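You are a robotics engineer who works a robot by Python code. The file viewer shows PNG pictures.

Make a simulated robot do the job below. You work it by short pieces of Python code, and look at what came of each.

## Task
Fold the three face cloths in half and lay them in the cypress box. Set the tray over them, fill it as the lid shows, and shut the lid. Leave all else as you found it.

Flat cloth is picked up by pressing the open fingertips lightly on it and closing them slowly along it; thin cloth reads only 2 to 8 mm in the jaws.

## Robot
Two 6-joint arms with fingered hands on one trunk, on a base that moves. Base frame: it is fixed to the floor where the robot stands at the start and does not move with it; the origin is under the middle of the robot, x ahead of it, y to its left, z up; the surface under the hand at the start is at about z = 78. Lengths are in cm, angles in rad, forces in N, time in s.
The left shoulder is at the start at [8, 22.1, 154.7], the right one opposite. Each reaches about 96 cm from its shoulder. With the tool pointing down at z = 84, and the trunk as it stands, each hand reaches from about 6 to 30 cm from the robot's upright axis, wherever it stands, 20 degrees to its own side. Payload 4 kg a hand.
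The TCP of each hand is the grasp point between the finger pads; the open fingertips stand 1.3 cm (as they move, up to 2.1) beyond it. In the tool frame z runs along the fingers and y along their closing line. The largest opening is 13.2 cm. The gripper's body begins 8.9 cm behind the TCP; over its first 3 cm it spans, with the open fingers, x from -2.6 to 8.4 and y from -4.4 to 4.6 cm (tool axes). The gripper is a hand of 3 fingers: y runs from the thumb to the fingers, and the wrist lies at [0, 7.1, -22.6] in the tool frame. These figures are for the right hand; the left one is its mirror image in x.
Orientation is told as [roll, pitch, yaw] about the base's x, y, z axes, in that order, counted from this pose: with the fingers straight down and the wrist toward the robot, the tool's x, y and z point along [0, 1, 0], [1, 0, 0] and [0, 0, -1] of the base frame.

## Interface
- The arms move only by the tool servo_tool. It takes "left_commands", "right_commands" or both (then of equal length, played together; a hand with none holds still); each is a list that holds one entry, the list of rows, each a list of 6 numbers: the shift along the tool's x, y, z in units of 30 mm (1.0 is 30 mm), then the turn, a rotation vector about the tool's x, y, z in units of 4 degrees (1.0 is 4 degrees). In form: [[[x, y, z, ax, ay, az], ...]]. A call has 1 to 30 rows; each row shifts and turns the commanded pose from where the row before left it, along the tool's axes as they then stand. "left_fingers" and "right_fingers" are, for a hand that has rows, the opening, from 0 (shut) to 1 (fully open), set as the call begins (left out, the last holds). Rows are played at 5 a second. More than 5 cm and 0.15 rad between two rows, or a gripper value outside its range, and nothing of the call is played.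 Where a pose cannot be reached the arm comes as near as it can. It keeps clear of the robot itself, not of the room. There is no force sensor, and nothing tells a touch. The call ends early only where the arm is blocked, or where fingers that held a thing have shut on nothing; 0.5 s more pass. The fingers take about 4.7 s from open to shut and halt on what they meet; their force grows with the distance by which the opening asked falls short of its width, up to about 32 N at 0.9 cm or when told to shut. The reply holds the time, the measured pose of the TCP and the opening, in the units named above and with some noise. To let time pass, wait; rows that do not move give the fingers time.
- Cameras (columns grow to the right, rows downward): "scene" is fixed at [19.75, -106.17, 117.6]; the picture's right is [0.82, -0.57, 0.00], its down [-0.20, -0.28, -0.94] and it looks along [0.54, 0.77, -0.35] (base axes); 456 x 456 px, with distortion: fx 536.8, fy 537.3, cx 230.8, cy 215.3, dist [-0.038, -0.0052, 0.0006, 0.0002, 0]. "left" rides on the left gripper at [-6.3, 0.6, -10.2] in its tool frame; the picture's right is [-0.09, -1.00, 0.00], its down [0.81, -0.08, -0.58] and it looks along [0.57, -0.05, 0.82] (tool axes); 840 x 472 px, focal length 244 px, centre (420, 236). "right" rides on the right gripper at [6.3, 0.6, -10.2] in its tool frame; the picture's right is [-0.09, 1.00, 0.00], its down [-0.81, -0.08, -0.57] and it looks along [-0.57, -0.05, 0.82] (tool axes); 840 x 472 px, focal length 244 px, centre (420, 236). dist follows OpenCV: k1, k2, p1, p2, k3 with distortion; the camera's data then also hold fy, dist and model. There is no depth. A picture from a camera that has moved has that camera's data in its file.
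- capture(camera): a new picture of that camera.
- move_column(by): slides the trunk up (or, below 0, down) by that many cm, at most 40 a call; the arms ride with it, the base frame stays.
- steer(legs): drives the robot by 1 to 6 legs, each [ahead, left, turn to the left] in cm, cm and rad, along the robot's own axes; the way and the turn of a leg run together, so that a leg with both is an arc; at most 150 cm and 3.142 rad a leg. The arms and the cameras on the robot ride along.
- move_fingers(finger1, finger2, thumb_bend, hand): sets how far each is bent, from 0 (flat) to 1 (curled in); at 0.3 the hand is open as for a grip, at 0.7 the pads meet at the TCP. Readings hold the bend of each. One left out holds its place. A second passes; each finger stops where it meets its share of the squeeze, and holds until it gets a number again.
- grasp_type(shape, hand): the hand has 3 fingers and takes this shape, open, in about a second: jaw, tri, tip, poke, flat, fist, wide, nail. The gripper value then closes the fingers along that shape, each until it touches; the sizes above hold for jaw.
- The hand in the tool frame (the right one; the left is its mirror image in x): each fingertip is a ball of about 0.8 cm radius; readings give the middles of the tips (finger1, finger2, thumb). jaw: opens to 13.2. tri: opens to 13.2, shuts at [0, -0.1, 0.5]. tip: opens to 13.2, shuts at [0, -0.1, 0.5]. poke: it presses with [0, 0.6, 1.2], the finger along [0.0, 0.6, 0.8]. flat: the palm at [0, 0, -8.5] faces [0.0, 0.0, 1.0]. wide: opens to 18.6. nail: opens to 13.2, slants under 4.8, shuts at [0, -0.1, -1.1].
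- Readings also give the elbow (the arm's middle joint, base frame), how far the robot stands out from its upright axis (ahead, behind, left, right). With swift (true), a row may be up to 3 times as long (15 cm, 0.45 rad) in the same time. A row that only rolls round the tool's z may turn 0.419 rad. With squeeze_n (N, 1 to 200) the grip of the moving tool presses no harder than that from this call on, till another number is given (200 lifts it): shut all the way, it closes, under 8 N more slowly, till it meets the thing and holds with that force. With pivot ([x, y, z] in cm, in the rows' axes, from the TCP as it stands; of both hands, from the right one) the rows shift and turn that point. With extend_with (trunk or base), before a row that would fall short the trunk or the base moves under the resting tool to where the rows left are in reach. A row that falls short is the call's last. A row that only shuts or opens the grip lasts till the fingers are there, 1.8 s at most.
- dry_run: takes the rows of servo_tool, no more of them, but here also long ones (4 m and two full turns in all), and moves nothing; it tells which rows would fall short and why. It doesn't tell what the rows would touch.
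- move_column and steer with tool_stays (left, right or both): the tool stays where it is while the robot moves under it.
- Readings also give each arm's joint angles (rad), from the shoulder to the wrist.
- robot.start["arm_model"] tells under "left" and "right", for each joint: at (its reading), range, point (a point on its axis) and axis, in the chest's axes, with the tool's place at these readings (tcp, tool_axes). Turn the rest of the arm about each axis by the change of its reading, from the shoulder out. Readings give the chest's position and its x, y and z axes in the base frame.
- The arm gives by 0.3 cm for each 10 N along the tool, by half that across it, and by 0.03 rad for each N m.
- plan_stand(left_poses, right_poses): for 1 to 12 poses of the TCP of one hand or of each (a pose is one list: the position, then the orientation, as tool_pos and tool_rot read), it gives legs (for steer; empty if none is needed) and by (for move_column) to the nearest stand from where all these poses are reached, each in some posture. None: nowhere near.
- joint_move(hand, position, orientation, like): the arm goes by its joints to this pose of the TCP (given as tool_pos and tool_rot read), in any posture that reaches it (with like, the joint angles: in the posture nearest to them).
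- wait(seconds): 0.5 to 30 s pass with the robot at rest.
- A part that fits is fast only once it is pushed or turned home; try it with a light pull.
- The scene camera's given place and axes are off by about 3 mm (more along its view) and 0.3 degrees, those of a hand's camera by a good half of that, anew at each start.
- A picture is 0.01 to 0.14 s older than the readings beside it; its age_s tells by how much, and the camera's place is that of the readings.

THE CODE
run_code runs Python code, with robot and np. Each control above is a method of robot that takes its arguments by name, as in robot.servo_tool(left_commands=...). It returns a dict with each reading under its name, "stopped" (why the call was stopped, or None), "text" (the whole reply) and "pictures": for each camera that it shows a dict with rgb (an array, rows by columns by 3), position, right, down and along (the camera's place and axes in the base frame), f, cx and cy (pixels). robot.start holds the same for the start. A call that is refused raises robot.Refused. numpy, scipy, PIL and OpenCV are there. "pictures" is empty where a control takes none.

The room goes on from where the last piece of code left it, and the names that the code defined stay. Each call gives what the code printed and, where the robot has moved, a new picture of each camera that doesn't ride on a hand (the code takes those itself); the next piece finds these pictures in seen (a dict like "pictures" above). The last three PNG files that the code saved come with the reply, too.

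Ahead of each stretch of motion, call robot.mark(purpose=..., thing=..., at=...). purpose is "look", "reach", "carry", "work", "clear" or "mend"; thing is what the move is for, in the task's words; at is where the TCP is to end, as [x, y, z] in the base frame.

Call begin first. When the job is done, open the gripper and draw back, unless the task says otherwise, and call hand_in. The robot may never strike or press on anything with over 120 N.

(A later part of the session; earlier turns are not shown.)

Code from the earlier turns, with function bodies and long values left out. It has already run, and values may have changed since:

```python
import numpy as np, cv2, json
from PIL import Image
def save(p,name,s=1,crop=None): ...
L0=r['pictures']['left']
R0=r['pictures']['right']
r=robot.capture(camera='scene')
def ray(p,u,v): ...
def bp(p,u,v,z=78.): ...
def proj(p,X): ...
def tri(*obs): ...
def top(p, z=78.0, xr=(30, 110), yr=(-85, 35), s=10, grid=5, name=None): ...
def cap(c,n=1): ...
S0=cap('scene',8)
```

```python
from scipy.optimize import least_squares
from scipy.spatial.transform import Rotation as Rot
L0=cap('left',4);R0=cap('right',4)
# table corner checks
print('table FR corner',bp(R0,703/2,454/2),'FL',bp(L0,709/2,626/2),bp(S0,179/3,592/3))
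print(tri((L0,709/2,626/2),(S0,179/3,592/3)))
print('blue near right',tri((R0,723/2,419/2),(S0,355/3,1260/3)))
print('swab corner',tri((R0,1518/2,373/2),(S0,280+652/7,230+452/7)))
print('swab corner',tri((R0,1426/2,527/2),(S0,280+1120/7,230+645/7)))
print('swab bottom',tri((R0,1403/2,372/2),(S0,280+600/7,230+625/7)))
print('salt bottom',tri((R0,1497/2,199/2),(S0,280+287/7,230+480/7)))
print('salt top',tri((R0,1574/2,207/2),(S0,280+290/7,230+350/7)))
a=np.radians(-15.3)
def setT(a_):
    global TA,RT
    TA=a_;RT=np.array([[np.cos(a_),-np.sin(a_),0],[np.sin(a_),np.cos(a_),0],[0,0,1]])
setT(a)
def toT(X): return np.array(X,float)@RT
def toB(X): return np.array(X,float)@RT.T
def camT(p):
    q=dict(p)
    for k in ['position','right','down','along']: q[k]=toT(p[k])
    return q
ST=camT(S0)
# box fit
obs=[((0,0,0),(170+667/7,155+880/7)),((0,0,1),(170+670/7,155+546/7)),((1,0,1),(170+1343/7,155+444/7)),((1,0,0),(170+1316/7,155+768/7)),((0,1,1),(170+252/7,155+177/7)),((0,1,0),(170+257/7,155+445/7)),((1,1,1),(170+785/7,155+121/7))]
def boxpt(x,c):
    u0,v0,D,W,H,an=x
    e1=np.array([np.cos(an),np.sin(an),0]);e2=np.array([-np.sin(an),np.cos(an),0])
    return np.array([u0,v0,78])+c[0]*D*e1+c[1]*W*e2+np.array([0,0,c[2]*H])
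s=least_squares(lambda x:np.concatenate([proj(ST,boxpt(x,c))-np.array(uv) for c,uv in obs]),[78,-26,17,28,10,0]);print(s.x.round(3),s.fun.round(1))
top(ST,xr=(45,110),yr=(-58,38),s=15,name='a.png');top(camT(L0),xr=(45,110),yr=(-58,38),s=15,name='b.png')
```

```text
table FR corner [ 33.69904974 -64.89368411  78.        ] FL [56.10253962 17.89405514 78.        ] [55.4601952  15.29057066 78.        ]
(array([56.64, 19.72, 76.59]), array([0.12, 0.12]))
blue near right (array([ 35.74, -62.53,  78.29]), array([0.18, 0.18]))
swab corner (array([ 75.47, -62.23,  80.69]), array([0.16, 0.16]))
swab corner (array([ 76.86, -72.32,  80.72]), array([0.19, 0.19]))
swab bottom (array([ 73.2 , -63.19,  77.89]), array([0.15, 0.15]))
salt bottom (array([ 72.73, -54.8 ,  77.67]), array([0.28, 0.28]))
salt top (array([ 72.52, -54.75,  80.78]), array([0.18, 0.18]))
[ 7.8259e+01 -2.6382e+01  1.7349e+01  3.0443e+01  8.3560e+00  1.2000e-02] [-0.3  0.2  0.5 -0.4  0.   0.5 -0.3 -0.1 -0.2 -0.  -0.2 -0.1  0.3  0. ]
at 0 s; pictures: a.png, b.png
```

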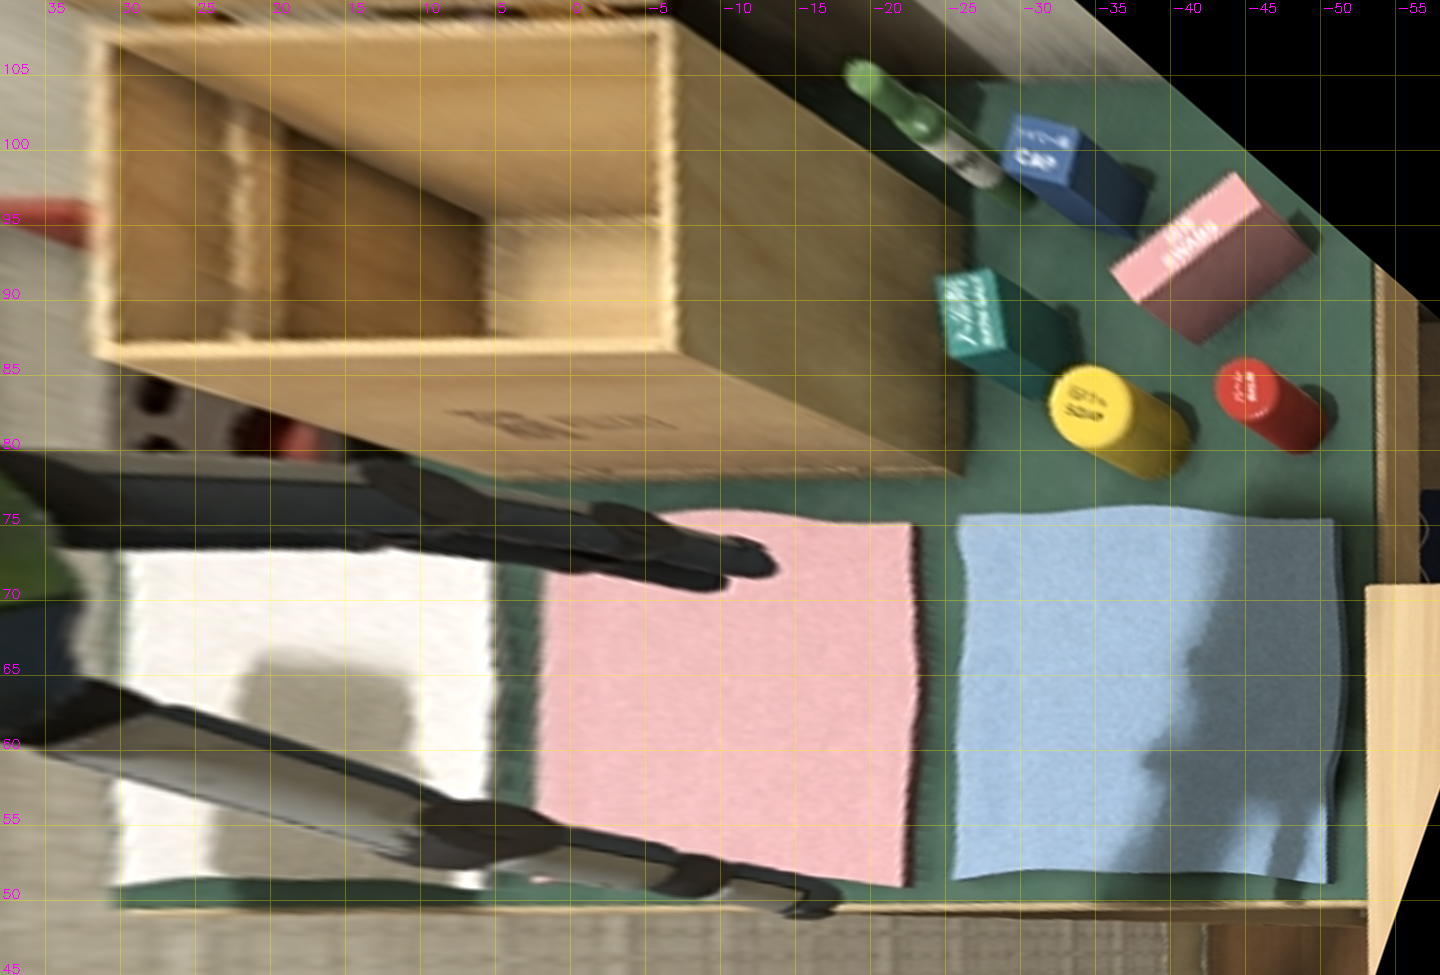

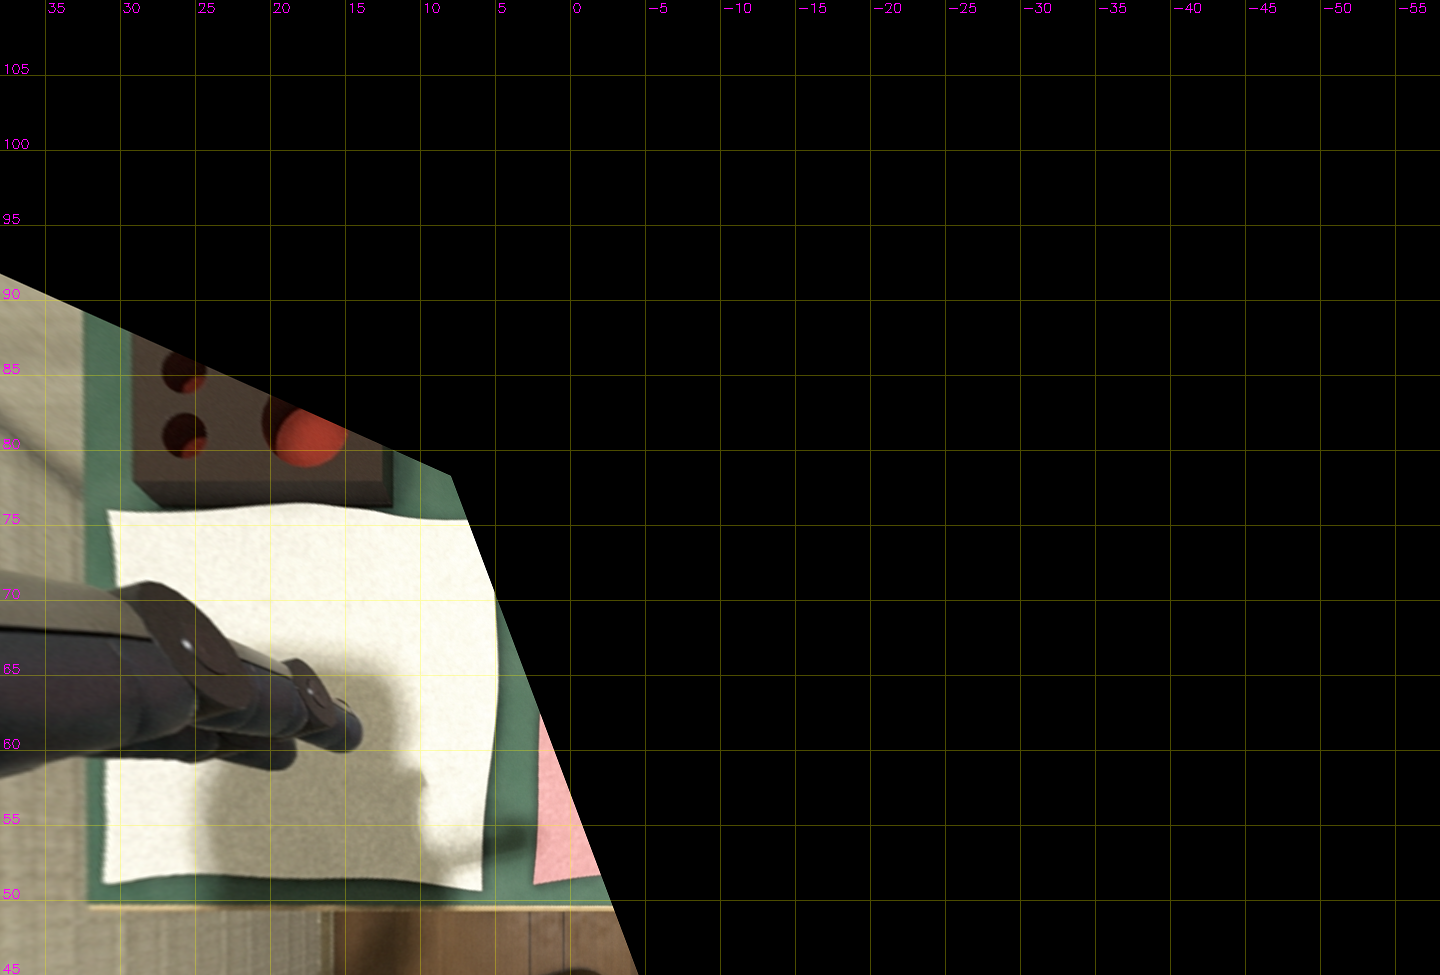

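```python
AM=robot.start['arm_model']
R0m=np.array([[0,1,0],[1,0,0],[0,0,-1.]]).T  # columns = tool axes at rot 0
def rpy2R(r): return Rot.from_euler('xyz',r).as_matrix()@R0m
def R2rpy(R): return Rot.from_matrix(R@R0m.T).as_euler('xyz')
def rv(ax,an):
    ax=np.array(ax,float);n=np.linalg.norm(ax)
    if n==0: return np.eye(3)
    x,y,z=ax/n;K=np.array([[0,-z,y],[z,0,-x],[-y,x,0]])
    return np.eye(3)+np.sin(an)*K+(1-np.cos(an))*K@K
MOD={}
for h in AM:
    m=AM[h];U,_,Vt=np.linalg.svd(np.array(m['tool_axes']).T)
    MOD[h]=dict(at=np.array(m['at']),rg=np.array(m['range']),pt=np.array(m['point']),ax=np.array(m['axis']),tcp=np.array(m['tcp']),R=U@Vt)
def fk(h,q,full=False):
    m=MOD[h];R=np.eye(3);t=np.zeros(3);P=[];A=[]
    for i in range(7):
        P.append(R@m['pt'][i]+t);A.append(R@m['ax'][i])
        Ri=rv(m['ax'][i],q[i]-m['at'][i]);t=t+R@(m['pt'][i]-Ri@m['pt'][i]);R=R@Ri
    p=R@m['tcp']+t;Rt=R@m['R']
    return (p,Rt,np.array(P),np.array(A)) if full else (p,Rt)
IDX=[0,1,3,4,5,6]
def ik(h,p,R,q0,lim=True,it=60):
    q=np.array(q0,float);rg=MOD[h]['rg']
    for k in range(it):
        pp,RR,P,A=fk(h,q,True)
        e=np.concatenate([p-pp,30*Rot.from_matrix(R@RR.T).as_rotvec()])
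        if np.linalg.norm(e)<.01:break
        J=np.concatenate([np.cross(A[IDX],pp-P[IDX]),30*A[IDX]],1).T
        dq=np.linalg.solve(J.T@J+1.0*np.eye(6),J.T@e)
        dq*=min(1,.3/max(1e-9,np.abs(dq).max()))
        q[IDX]+=dq
        if lim:q=np.clip(q,rg[:,0],rg[:,1])
    return q,np.linalg.norm(e)
def margin(h,q):
    rg=MOD[h]['rg'];return np.min(np.minimum(q-rg[:,0],rg[:,1]-q)[IDX])
for h in MOD:
    p,R,P,A=fk(h,np.zeros(7),True);print(h,p.round(1),R.round(2),P.round(1),A.round(2))
def RTt(yaw=0,pitch=0,roll=0): # orientation in table frame, degrees: roll about u, pitch about v, then yaw
    return Rot.from_euler('xyz',[roll,pitch,yaw],degrees=True).as_matrix()@R0m
def reach(h,pT,R,base=(17,-11),hd=0,cz=130,q0=None):
    Rb=rv([0,0,1],np.radians(hd))
    p=Rb.T@(np.array(pT,float)-np.array([base[0],base[1],cz]))-np.array([.4,-.3,0]);Rr=Rb.T@R
    return ik(h,p,Rr,MOD[h]['at'] if q0 is None else q0)
for cz in (150,140,130,120):
  for yaw in (0,):
    print('cz',cz)
    for pT in [(53,-21,79),(64,-18,79),(74,-21,79),(64,-18,100),(87,-18,82),(87,-18,102),(83,-38,80),(96,-29,83),(100,-20,90)]:
        q,e=reach('right',pT,RTt(yaw),cz=cz);print(pT,round(e,2),q.round(2))
```

```text
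left [ 16.9  22.2 -93.5] [[-0.    0.76  0.64]
 [ 1.    0.   -0.  ]
 [-0.    0.64 -0.76]] [[  7.6  22.4  10.4]
 [  7.6  22.3   0. ]
 [  7.6  22.3 -11.2]
 [ 11.5  22.3 -37.5]
 [  7.7  22.2 -48.4]
 [  7.8  22.2 -71.7]
 [  7.8  22.2 -78.7]] [[-0.  0.  1.]
 [-0. -1.  0.]
 [ 0.  0.  0.]
 [-0. -1.  0.]
 [-0.  0.  1.]
 [-0. -1.  0.]
 [-0.  0.  1.]]
right [ 16.9 -22.  -93.4] [[ 0.    0.76  0.64]
 [ 1.    0.   -0.  ]
 [-0.    0.64 -0.76]] [[  7.6 -21.8  10.4]
 [  7.6 -21.8   0.1]
 [  7.6 -21.8 -11.2]
 [ 11.5 -21.9 -37.4]
 [  7.7 -21.9 -48.4]
 [  7.8 -21.9 -71.6]
 [  7.8 -22.  -78.6]] [[ 0. -0. -1.]
 [-0. -1.  0.]
 [ 0.  0.  0.]
 [-0. -1.  0.]
 [ 0. -0. -1.]
 [-0. -1.  0.]
 [ 0. -0. -1.]]
cz 150
(53, -21, 79) 0.19 [-0.34  0.02  0.    1.33  0.24 -2.01  0.36]
(64, -18, 79) 0.0 [-0.32  0.38  0.    0.84  0.22 -1.89  0.32]
(74, -21, 79) 2.94 [-0.22  0.85  0.    0.03  0.13 -1.56  0.16]
(64, -18, 100) 24.86 [-0.28  0.32  0.    1.69  0.4  -2.01  0.58]
(87, -18, 82) 11.28 [-0.22  0.83  0.    0.33  0.13 -1.81  0.2 ]
(87, -18, 102) 4.02 [-0.22  1.15  0.    0.15  0.15 -1.9   0.22]
(83, -38, 80) 8.07 [ 0.07  0.92  0.    0.03 -0.04 -1.62 -0.06]
(96, -29, 83) 16.51 [-0.05  1.03  0.    0.03  0.03 -1.69  0.04]
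(100, -20, 90) 17.74 [-0.16  1.09  0.    0.1   0.08 -1.81  0.14]
cz 140
(53, -21, 79) 12.65 [-0.33 -0.03  0.    1.72  0.29 -2.01  0.46]
(64, -18, 79) 9.28 [-0.32  0.29  0.    1.31  0.26 -2.01  0.41]
(74, -21, 79) 2.65 [-0.21  0.6   0.    0.79  0.16 -2.01  0.24]
(64, -18, 100) 36.93 [-0.17  0.49  0.    1.86  0.9  -2.01  1.03]
(87, -18, 82) 6.56 [-0.22  1.08  0.    0.03  0.13 -1.78  0.19]
(87, -18, 102) 5.45 [-0.22  1.28  0.    0.15  0.16 -2.01  0.25]
(83, -38, 80) 3.26 [ 0.07  0.97  0.    0.15 -0.05 -1.81 -0.07]
(96, -29, 83) 12.45 [-0.05  1.1   0.    0.09  0.03 -1.84  0.05]
(100, -20, 90) 13.63 [-0.16  1.09  0.    0.33  0.09 -2.01  0.16]
cz 130
(53, -21, 79) 28.61 [-0.26  0.03  0.    2.09  0.47 -2.01  0.64]
(64, -18, 79) 23.34 [-0.29  0.31  0.    1.66  0.38 -2.01  0.55]
(74, -21, 79) 17.34 [-0.21  0.56  0.    1.22  0.21 -2.01  0.32]
(64, -18, 100) 58.23 [-0.69  0.95  0.    1.47 -1.52 -2.01 -1.01]
(87, -18, 82) 4.02 [-0.22  1.15  0.    0.15  0.15 -1.9   0.22]
(87, -18, 102) 19.98 [-0.21  1.24  0.    0.61  0.23 -2.01  0.35]
(83, -38, 80) 6.84 [ 0.07  0.89  0.    0.6  -0.06 -2.01 -0.09]
(96, -29, 83) 8.1 [-0.05  1.11  0.    0.33  0.04 -2.01  0.06]
(100, -20, 90) 10.39 [-0.16  1.14  0.    0.48  0.11 -2.01  0.19]
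cz 120
(53, -21, 79) 39.62 [-0.1   0.32  0.    2.09  1.46 -2.01  1.53]
(64, -18, 79) 36.39 [-0.18  0.47  0.    1.87  0.83 -2.01  0.96]
(74, -21, 79) 32.43 [-0.16  0.64  0.    1.55  0.39 -2.01  0.5 ]
(64, -18, 100) 56.97 [-0.6   1.19  0.    1.18 -1.58 -2.01 -1.22]
(87, -18, 82) 5.45 [-0.22  1.28  0.    0.15  0.16 -2.01  0.25]
(87, -18, 102) 26.33 [-0.19  1.42  0.    0.61  0.3  -2.01  0.42]
(83, -38, 80) 22.44 [ 0.07  0.88  0.    1.02 -0.08 -2.01 -0.13]
(96, -29, 83) 7.96 [-0.05  1.38  0.    0.03  0.04 -1.88  0.06]
(100, -20, 90) 12.13 [-0.16  1.44  0.    0.11  0.11 -1.89  0.18]
at 0 s; pictures: none, as the robot has not moved
```

```python
ZERO={}
for h in MOD:
    p,R,P,A=fk(h,np.zeros(7),True)
    ZERO[h]=dict(p=p,R=R,P=P,A=A,wt=R.T@(P[5]-p))
    print(h,ZERO[h]['wt'].round(2))
def wrap(a): return (a+np.pi)%(2*np.pi)-np.pi
def ikall(h,p,R):
    Z=ZERO[h];S=Z['P'][1];W=p+R@Z['wt'];d=W-S
    e0=Z['P'][3]-S;f0=Z['P'][5]-Z['P'][3]
    l1=np.hypot(e0[0],e0[2]);l2=np.hypot(f0[0],f0[2]);a1=np.arctan2(e0[0],-e0[2]);a2=np.arctan2(f0[0],-f0[2])
    sg=1 if h=='left' else -1
    out=[]
    for back in (0,1):
        ph=np.arctan2(d[1],d[0]);r=np.hypot(d[0],d[1])
        if back: ph=wrap(ph+np.pi);r=-r
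        D=np.hypot(r,d[2]);c=(D*D-l1*l1-l2*l2)/(2*l1*l2)
        if abs(c)>1: continue
        for es in (1,-1):
            b=es*np.arccos(c)
            t1=np.arctan2(r,-d[2])-np.arctan2(l2*np.sin(b),l1+l2*np.cos(b))
            q1=t1-a1;q3=b+a1-a2
            Ra=rv([0,0,1],ph)@rv([0,-1,0],q1+q3)
            M=Ra.T@R@Z['R'].T   # = Rz(sg q4) Ry(-q5) Rz(sg q6)
            for ws in (1,-1):
                be=ws*np.arccos(np.clip(M[2,2],-1,1))
                al=np.arctan2(ws*M[1,2],ws*M[0,2]);ga=np.arctan2(ws*M[2,1],-ws*M[2,0])
                q=np.array([sg*ph,q1,0,q3,sg*al,-be,sg*ga])
                out.append((margin(h,q),q))
    out.sort(key=lambda t:-t[0]);return out
def chest_of(pT,R,base,hd,cz):
    Rb=rv([0,0,1],np.radians(hd))
    return Rb.T@(np.array(pT,float)-np.array([base[0],base[1],cz]))-np.array([.4,-.3,0]),Rb.T@R
def rch(h,pT,R,base=(17,-11),hd=0,cz=130):
    return ikall(h,*chest_of(pT,R,base,hd,cz))
q=MOD['right']['at'];print(ikall('right',*fk('right',q))[:2],q)
pts=[(53,-21,79),(64,-18,79),(74,-21,79),(64,-18,100),(87,-18,82),(87,-18,102),(83,-38,80),(96,-29,83),(100,-20,90)]
for cz in (145,135,125,115):
    print('cz',cz)
    for yaw in (-180,-165,-150,-120,-90,-60,-30,0,30,60,90,120,150,165):
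        s=''
        for pT in pts:
            o=rch('right',pT,RTt(yaw),cz=cz)
            s+=('%6.2f%s'%(o[0][0],'+' if o[0][1][5]>0 else ' ') if o else '   --- ')
        print('%5d'%yaw,s)
```

```text
left [  0.     7.06 -22.56]
right [  0.     7.07 -22.55]
[(np.float64(-0.0011496690652141872), array([ 0.67607394,  0.45547302,  0.        ,  1.01910993, -0.45939766,
       -2.00827967, -0.75667661])), (np.float64(-0.0011496690652141872), array([0.67607394, 0.45547302, 0.        , 1.01910993, 2.682195  ,
       2.00827967, 2.38491604]))] [ 0.67632  0.45518  0.       1.01892 -0.45972 -2.00748 -0.75782]
cz 145
 -180   0.56   0.44   0.26   0.23   0.30   0.12   0.00    ---    --- 
 -165   0.13   0.04  -0.11  -0.03  -0.10  -0.12   0.43    ---    --- 
 -150   0.07   0.11   0.31   0.02   0.37   0.17   0.80    ---    --- 
 -120   0.75   0.83   0.94   0.42   0.39   0.58   0.66    ---    --- 
  -90   0.61   0.63   0.63   0.16    ---   0.34    ---    ---    --- 
  -60   0.27   0.32   0.38  -0.14    ---   0.11    ---    ---    --- 
  -30   0.01   0.07   0.23  -0.42    ---   0.09    ---    ---    --- 
    0  -0.15  -0.07   0.24  -0.65    ---    ---    ---    ---    --- 
   30  -0.19  -0.09   0.23  -0.70    ---    ---    ---    ---    --- 
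   60  -0.10  -0.00   0.23  -0.53    ---   0.02    ---    ---    --- 
   90   0.11   0.20   0.39  -0.26    ---   0.13   0.31    ---    --- 
  120   0.41   0.49   0.65   0.03    ---   0.36   0.76    ---    --- 
  150   0.77   0.82   0.94   0.32   0.44   0.60   0.58    ---    --- 
  165   0.76   0.78   0.63   0.44   0.60   0.40   0.17    ---    --- 
cz 135
 -180   0.43   0.33   0.17   0.15   0.18   0.08  -0.03  -0.05    --- 
 -165   0.08   0.00  -0.12  -0.06  -0.11  -0.12   0.31   0.18    --- 
 -150   0.03   0.06   0.22  -0.02   0.24   0.12   0.61   0.48    --- 
 -120   0.45   0.67   0.69   0.15   0.81   0.38   0.59    ---    --- 
  -90   0.39   0.40   0.40  -0.05   0.57   0.17   0.32    ---    --- 
  -60   0.05   0.09   0.11  -0.31    ---  -0.07   0.13    ---    --- 
  -30  -0.24  -0.19  -0.12  -0.59    ---  -0.27    ---    ---    --- 
    0  -0.43  -0.37  -0.24  -0.86    ---  -0.08    ---    ---    --- 
   30  -0.49  -0.40  -0.24  -0.94    ---  -0.10   0.12    ---    --- 
   60  -0.36  -0.28  -0.11  -0.71    ---  -0.26   0.18    ---    --- 
   90  -0.12  -0.04   0.12  -0.42    ---  -0.06   0.40    ---    --- 
  120   0.19   0.26   0.42  -0.16   0.59   0.19   0.68    ---    --- 
  150   0.49   0.58   0.71   0.07   0.81   0.40   0.42   0.39    --- 
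  165   0.45   0.62   0.49   0.16   0.51   0.32   0.10   0.36    --- 
cz 125
 -180   0.18   0.24   0.12  -0.07   0.12   0.05  -0.05  -0.07   0.08 
 -165   0.03  -0.03  -0.12  -0.09  -0.12  -0.12   0.23   0.11  -0.03 
 -150  -0.01   0.02   0.15  -0.06   0.17   0.08   0.49   0.42   0.30 
 -120   0.21   0.45   0.46  -0.11   0.58   0.22   0.37   0.63    --- 
  -90   0.15   0.18   0.19  -0.23   0.34   0.03   0.10    ---    --- 
  -60  -0.17  -0.12  -0.10  -0.42   0.11  -0.20  -0.14    ---    --- 
  -30  -0.46  -0.40  -0.36  -0.66   0.09  -0.40  -0.30    ---    --- 
    0  -0.70  -0.62  -0.52  -0.93    ---  -0.22  -0.34    ---    --- 
   30  -0.78  -0.67  -0.52  -1.03    ---  -0.23  -0.26    ---    --- 
   60  -0.61  -0.51  -0.34  -0.77   0.02  -0.41  -0.07    ---    --- 
   90  -0.34  -0.24  -0.08  -0.52   0.13  -0.18   0.19    ---    --- 
  120  -0.04   0.05   0.21  -0.31   0.36   0.05   0.45   0.53    --- 
  150   0.25   0.34   0.47  -0.15   0.60   0.23   0.33   0.55   0.30 
  165   0.21   0.46   0.38  -0.10   0.40   0.25   0.05   0.25   0.41 
cz 115
 -180  -0.00   0.16   0.07  -0.32   0.08   0.02  -0.06  -0.08   0.05 
 -165  -0.02  -0.05  -0.12  -0.32  -0.12  -0.12   0.17   0.07  -0.04 
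 -150  -0.04  -0.02   0.10  -0.32   0.12   0.05   0.38   0.34   0.24 
 -120   0.02   0.18   0.23  -0.32   0.38   0.09   0.19   0.49   0.34 
  -90  -0.10  -0.03   0.00  -0.36   0.17  -0.06  -0.07   0.35    --- 
  -60  -0.36  -0.29  -0.27  -0.47  -0.07  -0.28  -0.33    ---    --- 
  -30  -0.63  -0.57  -0.54  -0.64  -0.27  -0.33  -0.53    ---    --- 
    0  -0.91  -0.84  -0.75  -0.82  -0.08  -0.33  -0.60    ---    --- 
   30  -1.05  -0.92  -0.74  -0.87  -0.10  -0.32  -0.48    ---    --- 
   60  -0.79  -0.69  -0.52  -0.72  -0.26  -0.36  -0.25    ---    --- 
   90  -0.52  -0.41  -0.25  -0.54  -0.06  -0.26   0.01    ---    --- 
  120  -0.25  -0.14   0.02  -0.40   0.19  -0.05   0.26   0.45    --- 
  150  -0.00   0.10   0.24  -0.33   0.40   0.10   0.25   0.46   0.54 
  165   0.03   0.19   0.28  -0.32   0.32   0.15   0.02   0.19   0.33
at 0 s; pictures: none, as the robot has not moved
```

```python
def near(h,p,R,q0):
    o=ikall(h,p,R)
    if not o: return None
    best=None
    for m,q in o:
        q=q.copy()
        for j in (4,6): q[j]=q0[j]+wrap(q[j]-q0[j])
        d=np.abs(q-q0).sum()
        if best is None or d<best[0]: best=(d,q)
    return best[1]
def show(h,wps,base,cz,hd=0):
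    q=None
    for w in wps:
        p,R=chest_of(w[:3],RTt(*w[3:]),base,hd,cz)
        o=[x for x in ikall(h,p,R) if x[1][3]>0 and abs(x[1][0])<1.87]
        print('  ',h,w,[ (round(m,2),q.round(2).tolist()) for m,q in o[:2]])
for cz in (142,132):
    print('cz',cz)
    show('left',[(63.5,26.5,79.5,-168,0),(63.5,26.5,79.5,180,0),(63.5,26.5,95,-168,0),(75,-3,97,180,0),(91.5,-3,83,180,0),(91.5,-3,83,180,-12)],(17,3.5),cz)
    show('right',[(63.5,10,79.5,180,0),(63.5,10,95,180,0),(75,-19.5,97,168,0),(91.5,-19.5,83,168,0),(91.5,-19.5,83,168,-12)],(17,3.5),cz)
```

```text
cz 142
   left (63.5, 26.5, 79.5, -168, 0) [(np.float64(0.14), [-0.02, -0.18, 0.0, 1.79, -0.18, -0.93, -2.86]), (np.float64(-0.1), [-0.02, -0.18, 0.0, 1.79, 2.96, 0.93, 0.28])]
   left (63.5, 26.5, 79.5, 180, 0) [(np.float64(-0.1), [0.03, -0.18, 0.0, 1.79, 0.03, -0.91, 3.1]), (np.float64(-0.25), [0.03, -0.18, 0.0, 1.79, -3.11, 0.91, -0.04])]
   left (63.5, 26.5, 95, -168, 0) [(np.float64(0.06), [-0.02, -0.11, 0.0, 2.18, -0.15, -1.39, -2.94]), (np.float64(-0.13), [-0.02, -0.11, 0.0, 2.18, 3.0, 1.39, 0.2])]
   left (75, -3, 97, 180, 0) [(np.float64(0.4), [-0.59, 0.42, 0.0, 1.57, -0.37, -1.38, -2.6]), (np.float64(0.09), [-0.59, 0.42, 0.0, 1.57, 2.77, 1.38, 0.54])]
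   left (91.5, -3, 83, 180, 0) []
   left (91.5, -3, 83, 180, -12) []
   right (63.5, 10, 79.5, 180, 0) [(np.float64(0.73), [-0.74, 0.12, 0.0, 1.47, -0.51, -1.09, -2.28]), (np.float64(0.23), [-0.74, 0.12, 0.0, 1.47, 2.63, 1.09, 0.87])]
   right (63.5, 10, 95, 180, 0) [(np.float64(0.51), [-0.74, 0.17, 0.0, 1.86, -0.45, -1.48, -2.49]), (np.float64(0.17), [-0.74, 0.17, 0.0, 1.86, 2.69, 1.48, 0.65])]
   right (75, -19.5, 97, 168, 0) [(np.float64(0.06), [-0.01, 0.2, 0.0, 1.88, -0.15, -1.39, -2.94]), (np.float64(-0.13), [-0.01, 0.2, 0.0, 1.88, 2.99, 1.39, 0.2])]
   right (91.5, -19.5, 83, 168, 0) [(np.float64(0.2), [-0.01, 0.68, 0.0, 0.71, -0.22, -0.71, -2.81]), (np.float64(-0.06), [-0.01, 0.68, 0.0, 0.71, 2.92, 0.71, 0.34])]
   right (91.5, -19.5, 83, 168, -12) []
cz 132
   left (63.5, 26.5, 79.5, -168, 0) [(np.float64(0.09), [-0.02, -0.15, 0.0, 2.06, -0.15, -1.22, -2.92]), (np.float64(-0.13), [-0.02, -0.15, 0.0, 2.06, 2.99, 1.22, 0.23])]
   left (63.5, 26.5, 79.5, 180, 0) [(np.float64(-0.11), [0.03, -0.16, 0.0, 2.06, 0.02, -1.2, 3.11]), (np.float64(-0.26), [0.03, -0.16, 0.0, 2.06, -3.12, 1.2, -0.03])]
   left (63.5, 26.5, 95, -168, 0) [(np.float64(0.01), [-0.02, 0.05, 0.0, 2.35, -0.14, -1.71, -2.99]), (np.float64(-0.13), [-0.02, 0.05, 0.0, 2.35, 3.0, 1.71, 0.15])]
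   left (75, -3, 97, 180, 0) [(np.float64(0.31), [-0.59, 0.53, 0.0, 1.7, -0.36, -1.61, -2.69]), (np.float64(0.08), [-0.59, 0.53, 0.0, 1.7, 2.78, 1.61, 0.45])]
   left (91.5, -3, 83, 180, 0) [(np.float64(0.46), [-0.45, 0.92, 0.0, 0.55, -0.37, -0.86, -2.54]), (np.float64(0.1), [-0.45, 0.92, 0.0, 0.55, 2.77, 0.86, 0.6])]
   left (91.5, -3, 83, 180, -12) []
   right (63.5, 10, 79.5, 180, 0) [(np.float64(0.58), [-0.74, 0.13, 0.0, 1.74, -0.46, -1.34, -2.42]), (np.float64(0.18), [-0.74, 0.13, 0.0, 1.74, 2.68, 1.34, 0.72])]
   right (63.5, 10, 95, 180, 0) [(np.float64(0.28), [-0.74, 0.3, 0.0, 2.01, -0.46, -1.73, -2.61]), (np.float64(0.18), [-0.74, 0.3, 0.0, 2.01, 2.68, 1.73, 0.53])]
   right (75, -19.5, 97, 168, 0) [(np.float64(0.02), [-0.01, 0.34, 0.0, 2.01, -0.15, -1.66, -2.98]), (np.float64(-0.13), [-0.01, 0.34, 0.0, 2.01, 3.0, 1.66, 0.16])]
   right (91.5, -19.5, 83, 168, 0) [(np.float64(0.11), [-0.01, 0.63, 0.0, 1.09, -0.17, -1.04, -2.89]), (np.float64(-0.11), [-0.01, 0.63, 0.0, 1.09, 2.98, 1.04, 0.25])]
   right (91.5, -19.5, 83, 168, -12) [(np.float64(0.09), [0.01, 0.82, 0.0, 0.78, -0.11, -1.12, -2.91]), (np.float64(-0.17), [0.01, 0.82, 0.0, 0.78, 3.03, 1.12, 0.23])]
at 0 s; pictures: none, as the robot has not moved
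```

```python
def RTt(yaw=0,fwd=0,left=0):
    # yaw about vertical (table frame), then tilt: fingertips toward +u by fwd deg, toward +v by left deg
    return rv([1,0,0],np.radians(left))@rv([0,1,0],-np.radians(fwd))@rv([0,0,1],np.radians(yaw))@R0m
print(RTt(180,20).round(2)[:,2],RTt(180,0,20).round(2)[:,2])
for cz in (138,134,130):
    print('cz',cz)
    show('right',[(63.5,-19,79.5,180,0),(63.5,-19,96,180,0),(75,-19,98,180,0),(91.5,-19,83,180,0),(91.5,-19,83,180,12),(91.5,-19,98,180,12)],(17,-10.7),cz)
LT=camT(L0);RTc=camT(R0)
print('left wall foot',bp(LT,900/2,495/2,0),bp(LT,1040/2,528/2,0))
print('base bumper',bp(L0,965/2,270/2,3),bp(L0,1000/2,250/2,25),bp(L0,1100/2,410/2,25),bp(L0,1250/2,60/2,25))
print('side table corner',tri((RTc,1017/2,533/2),(ST,897/3,1183/3)))
print('floor things right',bp(RTc,370/2,190/2,0),bp(RTc,435/2,424/2,0))
print(robot.dry_run.__doc__, robot.servo_tool.__doc__)
```

```text
[ 0.34  0.   -0.94] [ 0.    0.34 -0.94]
cz 138
   right (63.5, -19, 79.5, 180, 0) [(np.float64(0.33), [-0.41, -0.1, 0.0, 1.83, -0.3, -1.09, -2.68]), (np.float64(0.02), [-0.41, -0.1, 0.0, 1.83, 2.84, 1.09, 0.47])]
   right (63.5, -19, 96, 180, 0) [(np.float64(0.19), [-0.41, 0.03, 0.0, 2.2, -0.26, -1.57, -2.82]), (np.float64(-0.02), [-0.41, 0.03, 0.0, 2.2, 2.88, 1.57, 0.33])]
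   right (75, -19, 98, 180, 0) [(np.float64(0.11), [-0.31, 0.31, 0.0, 1.88, -0.2, -1.52, -2.89]), (np.float64(-0.08), [-0.31, 0.31, 0.0, 1.88, 2.94, 1.52, 0.25])]
   right (91.5, -19, 83, 180, 0) [(np.float64(0.18), [-0.23, 0.7, 0.0, 0.79, -0.2, -0.81, -2.82]), (np.float64(-0.07), [-0.23, 0.7, 0.0, 0.79, 2.94, 0.81, 0.32])]
   right (91.5, -19, 83, 180, 12) [(np.float64(0.26), [-0.25, 0.53, 0.0, 1.02, -0.31, -0.69, -2.74]), (np.float64(0.03), [-0.25, 0.53, 0.0, 1.02, 2.83, 0.69, 0.4])]
   right (91.5, -19, 98, 180, 12) [(np.float64(0.12), [-0.25, 0.57, 0.0, 1.4, -0.22, -1.08, -2.88]), (np.float64(-0.06), [-0.25, 0.57, 0.0, 1.4, 2.92, 1.08, 0.26])]
cz 134
   right (63.5, -19, 79.5, 180, 0) [(np.float64(0.29), [-0.41, -0.09, 0.0, 1.94, -0.28, -1.2, -2.71]), (np.float64(0.0), [-0.41, -0.09, 0.0, 1.94, 2.86, 1.2, 0.43])]
   right (63.5, -19, 96, 180, 0) [(np.float64(0.15), [-0.41, 0.09, 0.0, 2.26, -0.27, -1.69, -2.85]), (np.float64(-0.01), [-0.41, 0.09, 0.0, 2.26, 2.88, 1.69, 0.29])]
   right (75, -19, 98, 180, 0) [(np.float64(0.09), [-0.31, 0.37, 0.0, 1.93, -0.2, -1.62, -2.91]), (np.float64(-0.08), [-0.31, 0.37, 0.0, 1.93, 2.94, 1.62, 0.23])]
   right (91.5, -19, 83, 180, 0) [(np.float64(0.14), [-0.23, 0.68, 0.0, 0.94, -0.18, -0.94, -2.86]), (np.float64(-0.1), [-0.23, 0.68, 0.0, 0.94, 2.96, 0.94, 0.28])]
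   right (91.5, -19, 83, 180, 12) [(np.float64(0.21), [-0.25, 0.53, 0.0, 1.15, -0.27, -0.8, -2.8]), (np.float64(-0.01), [-0.25, 0.53, 0.0, 1.15, 2.87, 0.8, 0.35])]
   right (91.5, -19, 98, 180, 12) [(np.float64(0.1), [-0.25, 0.61, 0.0, 1.45, -0.21, -1.18, -2.91]), (np.float64(-0.07), [-0.25, 0.61, 0.0, 1.45, 2.93, 1.18, 0.24])]
cz 130
   right (63.5, -19, 79.5, 180, 0) [(np.float64(0.26), [-0.41, -0.07, 0.0, 2.03, -0.27, -1.32, -2.75]), (np.float64(-0.01), [-0.41, -0.07, 0.0, 2.03, 2.87, 1.32, 0.4])]
   right (63.5, -19, 96, 180, 0) [(np.float64(0.12), [-0.41, 0.18, 0.0, 2.3, -0.27, -1.81, -2.88]), (np.float64(-0.01), [-0.41, 0.18, 0.0, 2.3, 2.87, 1.81, 0.26])]
   right (75, -19, 98, 180, 0) [(np.float64(0.07), [-0.31, 0.44, 0.0, 1.97, -0.2, -1.72, -2.93]), (np.float64(-0.08), [-0.31, 0.44, 0.0, 1.97, 2.94, 1.72, 0.21])]
   right (91.5, -19, 83, 180, 0) [(np.float64(0.12), [-0.23, 0.68, 0.0, 1.06, -0.17, -1.06, -2.88]), (np.float64(-0.11), [-0.23, 0.68, 0.0, 1.06, 2.97, 1.06, 0.26])]
   right (91.5, -19, 83, 180, 12) [(np.float64(0.17), [-0.25, 0.53, 0.0, 1.26, -0.25, -0.91, -2.83]), (np.float64(-0.03), [-0.25, 0.53, 0.0, 1.26, 2.89, 0.91, 0.31])]
   right (91.5, -19, 98, 180, 12) [(np.float64(0.08), [-0.25, 0.66, 0.0, 1.5, -0.21, -1.27, -2.93]), (np.float64(-0.07), [-0.25, 0.66, 0.0, 1.5, 2.94, 1.27, 0.22])]
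left wall foot [ 8.86029654 68.71017361  0.        ] [-31.77787485  65.6263667    0.        ]
base bumper [23.8846531   7.36294858  3.        ] [25.32238599 -0.14719794 25.        ] [ 0.85585508 23.36924329 25.        ] [  1.66896005 -23.27812484  25.        ]
side table corner (array([ 69.92, -55.13,  79.71]), array([0., 0.]))
floor things right [-2.83968260e+01 -6.01993698e+01  1.42108547e-14] [ -31.29390569 -110.62843444    0.        ]
None None
at 0 s; pictures: none, as the robot has not moved
```

```python
from scipy.spatial.transform import Slerp
from scipy.interpolate import CubicSpline, PchipInterpolator
LAST=dict(robot.start);CMD={}
def meas(h,r=None):
    r=r or LAST
    return toT(r[h+'_tool_pos']),RT.T@rpy2R(r[h+'_tool_rot'])
def sync(*hs):
    for h in (hs or ('left','right')): CMD[h]=meas(h)
def upd(r):
    for k,v in r.items():
        if k!='pictures': LAST[k]=v
    return r
def descr(R):
    z=R[:,2];y=R[:,1]
    return 'yaw %.1f fwd %.1f left %.1f'%(np.degrees(np.arctan2(y[1],y[0])),np.degrees(np.arctan2(z[0],-z[2])),np.degrees(np.arctan2(z[1],-z[2])))
def st(hs=('left','right')):
    print('t',LAST['t'],'stopped',LAST['stopped'])
    for h in hs:
        p,R=meas(h);e=p-CMD[h][0];er=np.degrees(Rot.from_matrix(R@CMD[h][1].T).as_rotvec())
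        print(h,p.round(2),descr(R),'err',e.round(2),er.round(1),'gap',LAST[h+'_finger_gap'],'q',LAST[h+'_joint angles'])
def baseT():
    x,y,hd=LAST['robot x, y, heading'];b=toT([x,y,0]);return b[0],b[1],np.degrees(hd-TA)
def chestT():
    return toT(LAST['chest position']),RT.T@np.array(LAST['chest axes']).T
def toC(p,R,dz=0):
    c,A=chestT();return A.T@(p-c-np.array([0,0,dz])),A.T@R
def fromC(p,R):
    c,A=chestT();U,_,Vt=np.linalg.svd(A);A=U@Vt;return A@p+c,A@R
def go_base(u,v,hd=0,**kw):
    u0,v0,h0=baseT();th=np.radians(hd-h0);c,s=np.cos(np.radians(h0)),np.sin(np.radians(h0))
    d=np.array([[c,s],[-s,c]])@np.array([u-u0,v-v0])
    V=np.eye(2) if abs(th)<1e-4 else np.array([[np.sin(th),-(1-np.cos(th))],[1-np.cos(th),np.sin(th)]])/th
    al=np.linalg.solve(V,d)
    r=upd(robot.steer(legs=[[float(al[0]),float(al[1]),float(th)]],**kw));sync();print('base',np.round(baseT(),2),r['stopped']);return r
def rows_of(h,poses):
    p,R=CMD[h];rows=[]
    for p1,R1 in poses:
        rows.append([float(x) for x in np.concatenate([R.T@(p1-p)/3,np.degrees(Rot.from_matrix(R.T@R1).as_rotvec())/4])]);p,R=p1,R1
    return rows
def check(h,poses,dz=0,verbose=True):
    q=np.array(LAST[h+'_joint angles']);mm=9;ms=0;qs=[]
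    for i,(p,R) in enumerate(poses):
        q1=near(h,*toC(p,R,dz),q)
        if q1 is None: print(h,'row',i,'out of reach',p.round(1));return None
        mm=min(mm,margin(h,q1));ms=max(ms,np.abs(q1-q).max());q=q1;qs.append(q)
    if verbose: print(h,'n',len(poses),'min margin %.2f max step %.2f end q'%(mm,ms),q.round(2))
    return np.array(qs)
def play(left=None,right=None,lf=None,rf=None,quiet=False,**kw):
    P={h:list(x) for h,x in (('left',left),('right',right)) if x is not None}
    n=max(len(x) for x in P.values())
    for h in P: P[h]+= [P[h][-1]]*(n-len(P[h]))
    for i in range(0,n,30):
        a=dict(kw)
        for h in P:
            a[h+'_commands']=[rows_of(h,P[h][i:i+30])]
            f=lf if h=='left' else rf
            if f is not None and i==0: a[h+'_fingers']=float(f)
        r=upd(robot.servo_tool(**a))
        for h in P: CMD[h]=P[h][i:i+30][-1]
        if r['stopped']: print('STOPPED',r['text']);break
    if not quiet: st(tuple(P))
    return r
def ease(n,k=1.):
    t=np.arange(1,n+1)/n;return (1-k)*t+k*(3*t*t-2*t**3)
def pose(u,v,z,*a): return np.array([u,v,z],float),RTt(*a)
def line(a,b,n,k=.6):
    sl=Slerp([0,1],Rot.from_matrix([a[1],b[1]]))
    return [(a[0]+(b[0]-a[0])*s,sl(min(s,1)).as_matrix()) for s in ease(n,k)]
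def curve(wps,n,k=.6,wrot=25):
    P=np.array([w[0] for w in wps]);Rs=Rot.from_matrix([w[1] for w in wps])
    d=[max(np.linalg.norm(P[i+1]-P[i]),wrot*(Rs[i].inv()*Rs[i+1]).magnitude(),1e-3) for i in range(len(P)-1)]
    t=np.concatenate([[0],np.cumsum(d)]);t/=t[-1];t[-1]=1
    sp=PchipInterpolator(t,P);sl=Slerp(t,Rs)
    return [(sp(min(s,1)),sl(min(s,1)).as_matrix()) for s in ease(n,k)]
def maxstep(h,poses):
    r=np.array(rows_of(h,poses));return round(np.linalg.norm(r[:,:3],axis=1).max()*3,2),round(np.radians(np.linalg.norm(r[:,3:],axis=1).max()*4),3)
def mark(purpose,thing,p): robot.mark(purpose=purpose,thing=thing,at=[float(round(x,1)) for x in toB(p)])
def capT(c,n=1): return camT(cap(c,n))
sync()
mark('reach','pink face cloth',[63.3,-10.3,79.5])
r=go_base(17,-10.7,0);print(r['text']);st()
```

```text
base [ 17.32 -11.08  -0.4 ] None
t: 2.5
left_tool_pos: [59.06, -33.2, 90.13]
left_tool_rot: [0.0, 0.002, -0.269]
left_finger_gap: 13.2
left_shape: jaw
left_bend: [0.3, 0.3, 0.3]
left_fingertips: [[-1.25, 7.33, 0.51], [1.16, 7.35, 0.56], [-0.03, -7.57, 0.42]]
left_joint angles: [-0.525, 0.545, 0.0, 0.789, 0.353, -1.939, 0.55]
left_elbow: [43.1, -11.9, 124.5]
right_tool_pos: [40.18, -79.93, 92.87]
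right_tool_rot: [0.0, 0.002, -0.269]
right_finger_gap: 13.2
right_shape: jaw
right_bend: [0.3, 0.3, 0.3]
right_fingertips: [[1.2, 7.41, 0.57], [-1.21, 7.48, 0.48], [0.01, -7.52, 0.33]]
right_joint angles: [0.675, 0.456, 0.0, 1.019, -0.459, -2.009, -0.757]
right_elbow: [27.1, -54.4, 122.6]
trunk travel left (down, up): [-79.9, 4.1]
robot x, y, heading: [13.78, -15.26, -0.274]
stands out: [62.0, 29.0, 32.0, 61.0]
chest position: [13.87, -15.03, 154.64]
chest axes: [[0.964, -0.266, -0.002], [0.266, 0.964, 0.0007], [0.0017, -0.0012, 1.0]]
t 2.5 stopped None
left [ 65.73 -16.44  90.13] yaw -0.1 fwd -0.1 left 0.0 err [0. 0. 0.] [0. 0. 0.] gap 13.2 q [-0.525, 0.545, 0.0, 0.789, 0.353, -1.939, 0.55]
right [ 59.85 -66.49  92.87] yaw -0.1 fwd -0.1 left 0.0 err [0. 0. 0.] [0. 0. 0.] gap 13.2 q [0.675, 0.456, 0.0, 1.019, -0.459, -2.009, -0.757]
at 3 s; pictures: scene
```

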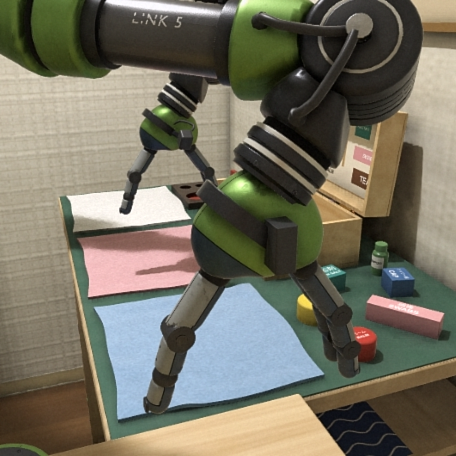

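```python
L1=capT('left',3);R1=capT('right',3);S1=capT('scene',4)
save(L1,'a.png',2);save(R1,'b.png',2);save(S1,'c.png',3)
DZ=-17
VC=-10.3
goal={'left':pose(63.3,VC+8.5,90-DZ,180),'right':pose(63.3,VC-8.5,90-DZ,180)}
JP={}
for h in goal:
    q0=np.array(LAST[h+'_joint angles']);q1=ikall(h,*toC(*goal[h]))[0][1]
    print(h,q1.round(2))
    JP[h]=(q0,q1)
    for s in np.linspace(0,1,11):
        q=q0+(q1-q0)*s;p,R,P,A=fk(h,q,True);p,R=fromC(p,R);w=fromC(P[5],R)[0]
        sg=1 if h=='right' else -1
        print('  %.1f'%s,p.round(1),descr(R),'wrist',w.round(1),'cam',(p+R@[6.3*sg,.6,-10.2]).round(0),(R@[-.57*sg,-.05,.82]).round(2))
```

```text
left [-0.4  -0.05  0.    2.1  -0.26 -1.4  -2.78]
  0.0 [ 65.5 -16.3  90.3] yaw -0.1 fwd 0.1 left -0.1 wrist [ 72.6 -16.3 112.9] cam [ 66. -23. 101.] [-0.05  0.57 -0.82]
  0.1 [ 67.8 -18.4  90.9] yaw -13.8 fwd 6.6 left -12.6 wrist [ 72.  -15.1 113.9] cam [ 66. -22. 102.] [ 0.19  0.37 -0.91]
  0.2 [ 69.  -20.   92.4] yaw -28.1 fwd 10.3 left -24.5 wrist [ 71.2 -13.9 115.2] cam [ 64. -21. 103.] [ 0.4   0.14 -0.91]
  0.3 [ 69.2 -20.9  94.4] yaw -44.8 fwd 10.4 left -34.4 wrist [ 70.1 -12.6 116.5] cam [ 63. -19. 105.] [ 0.54 -0.1  -0.84]
  0.4 [ 68.5 -21.   96.5] yaw -65.7 fwd 6.4 left -40.9 wrist [ 68.8 -11.2 118.1] cam [ 62. -17. 106.] [ 0.59 -0.33 -0.73]
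  0.5 [ 67.2 -20.   98.4] yaw -91.1 fwd -0.6 left -43.2 wrist [ 67.3  -9.7 119.7] cam [ 61. -13. 106.] [ 0.56 -0.53 -0.63]
  0.6 [ 65.7 -18.  100. ] yaw -116.2 fwd -7.4 left -40.8 wrist [ 65.5  -8.2 121.5] cam [ 61. -10. 107.] [ 0.47 -0.68 -0.56]
  0.7 [ 64.4 -15.1 101.3] yaw -136.9 fwd -11.0 left -34.3 wrist [ 63.5  -6.6 123.4] cam [ 61.  -6. 108.] [ 0.34 -0.76 -0.55]
  0.8 [ 63.5 -11.3 102.6] yaw -153.2 fwd -10.4 left -24.4 wrist [ 61.3  -5.1 125.3] cam [ 61.  -2. 110.] [ 0.2  -0.77 -0.6 ]
  0.9 [ 63.2  -6.8 104.4] yaw -167.0 fwd -6.4 left -12.7 wrist [ 58.9  -3.4 127.4] cam [ 62.   1. 113.] [ 0.1  -0.71 -0.7 ]
  1.0 [ 63.4  -1.9 107.1] yaw 179.9 fwd 0.3 left -0.2 wrist [ 56.2  -1.8 129.6] cam [ 63.   4. 117.] [ 0.05 -0.57 -0.82]
right [-0.42 -0.04  0.    2.1  -0.27 -1.4  -2.77]
  0.0 [ 59.7 -66.3  93.1] yaw -0.1 fwd 0.2 left -0.1 wrist [ 66.7 -66.3 115.7] cam [ 60. -60. 103.] [-0.05 -0.57 -0.82]
  0.1 [ 64.1 -61.   93.6] yaw 16.6 fwd 4.7 left 4.8 wrist [ 69.  -60.9 116.7] cam [ 62. -56. 104.] [ 0.19 -0.49 -0.85]
  0.2 [ 67.4 -55.2  94.4] yaw 34.0 fwd 6.7 left 10.1 wrist [ 70.6 -55.3 117.8] cam [ 63. -51. 105.] [ 0.38 -0.35 -0.86]
  0.3 [ 69.4 -49.2  95.4] yaw 52.0 fwd 6.2 left 14.8 wrist [ 71.3 -49.6 119. ] cam [ 64. -48. 106.] [ 0.51 -0.17 -0.84]
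  0.4 [ 70.3 -43.4  96.6] yaw 70.9 fwd 3.7 left 18.0 wrist [ 71.1 -44.  120.2] cam [ 64. -44. 107.] [ 0.57  0.03 -0.82]
  0.5 [ 70.2 -38.   98. ] yaw 90.1 fwd -0.0 left 19.1 wrist [ 70.2 -38.7 121.6] cam [ 64. -41. 108.] [ 0.57  0.22 -0.79]
  0.6 [ 69.4 -33.1  99.4] yaw 109.3 fwd -3.7 left 17.9 wrist [ 68.6 -33.6 123.1] cam [ 64. -38. 109.] [ 0.51  0.39 -0.77]
  0.7 [ 68.1 -28.8 101. ] yaw 128.1 fwd -6.1 left 14.6 wrist [ 66.3 -29.1 124.6] cam [ 64. -35. 111.] [ 0.4   0.51 -0.76]
  0.8 [ 66.6 -25.1 102.7] yaw 146.1 fwd -6.5 left 9.9 wrist [ 63.4 -25.  126.2] cam [ 64. -32. 112.] [ 0.27  0.58 -0.77]
  0.9 [ 65.  -21.8 104.7] yaw 163.3 fwd -4.4 left 4.6 wrist [ 60.  -21.6 127.8] cam [ 63. -28. 115.] [ 0.15  0.6  -0.79]
  1.0 [ 63.4 -18.9 107. ] yaw 179.9 fwd 0.3 left -0.2 wrist [ 56.2 -18.9 129.5] cam [ 63. -25. 117.] [ 0.05  0.57 -0.82]
at 3 s; pictures: a.png, b.png, c.png
```

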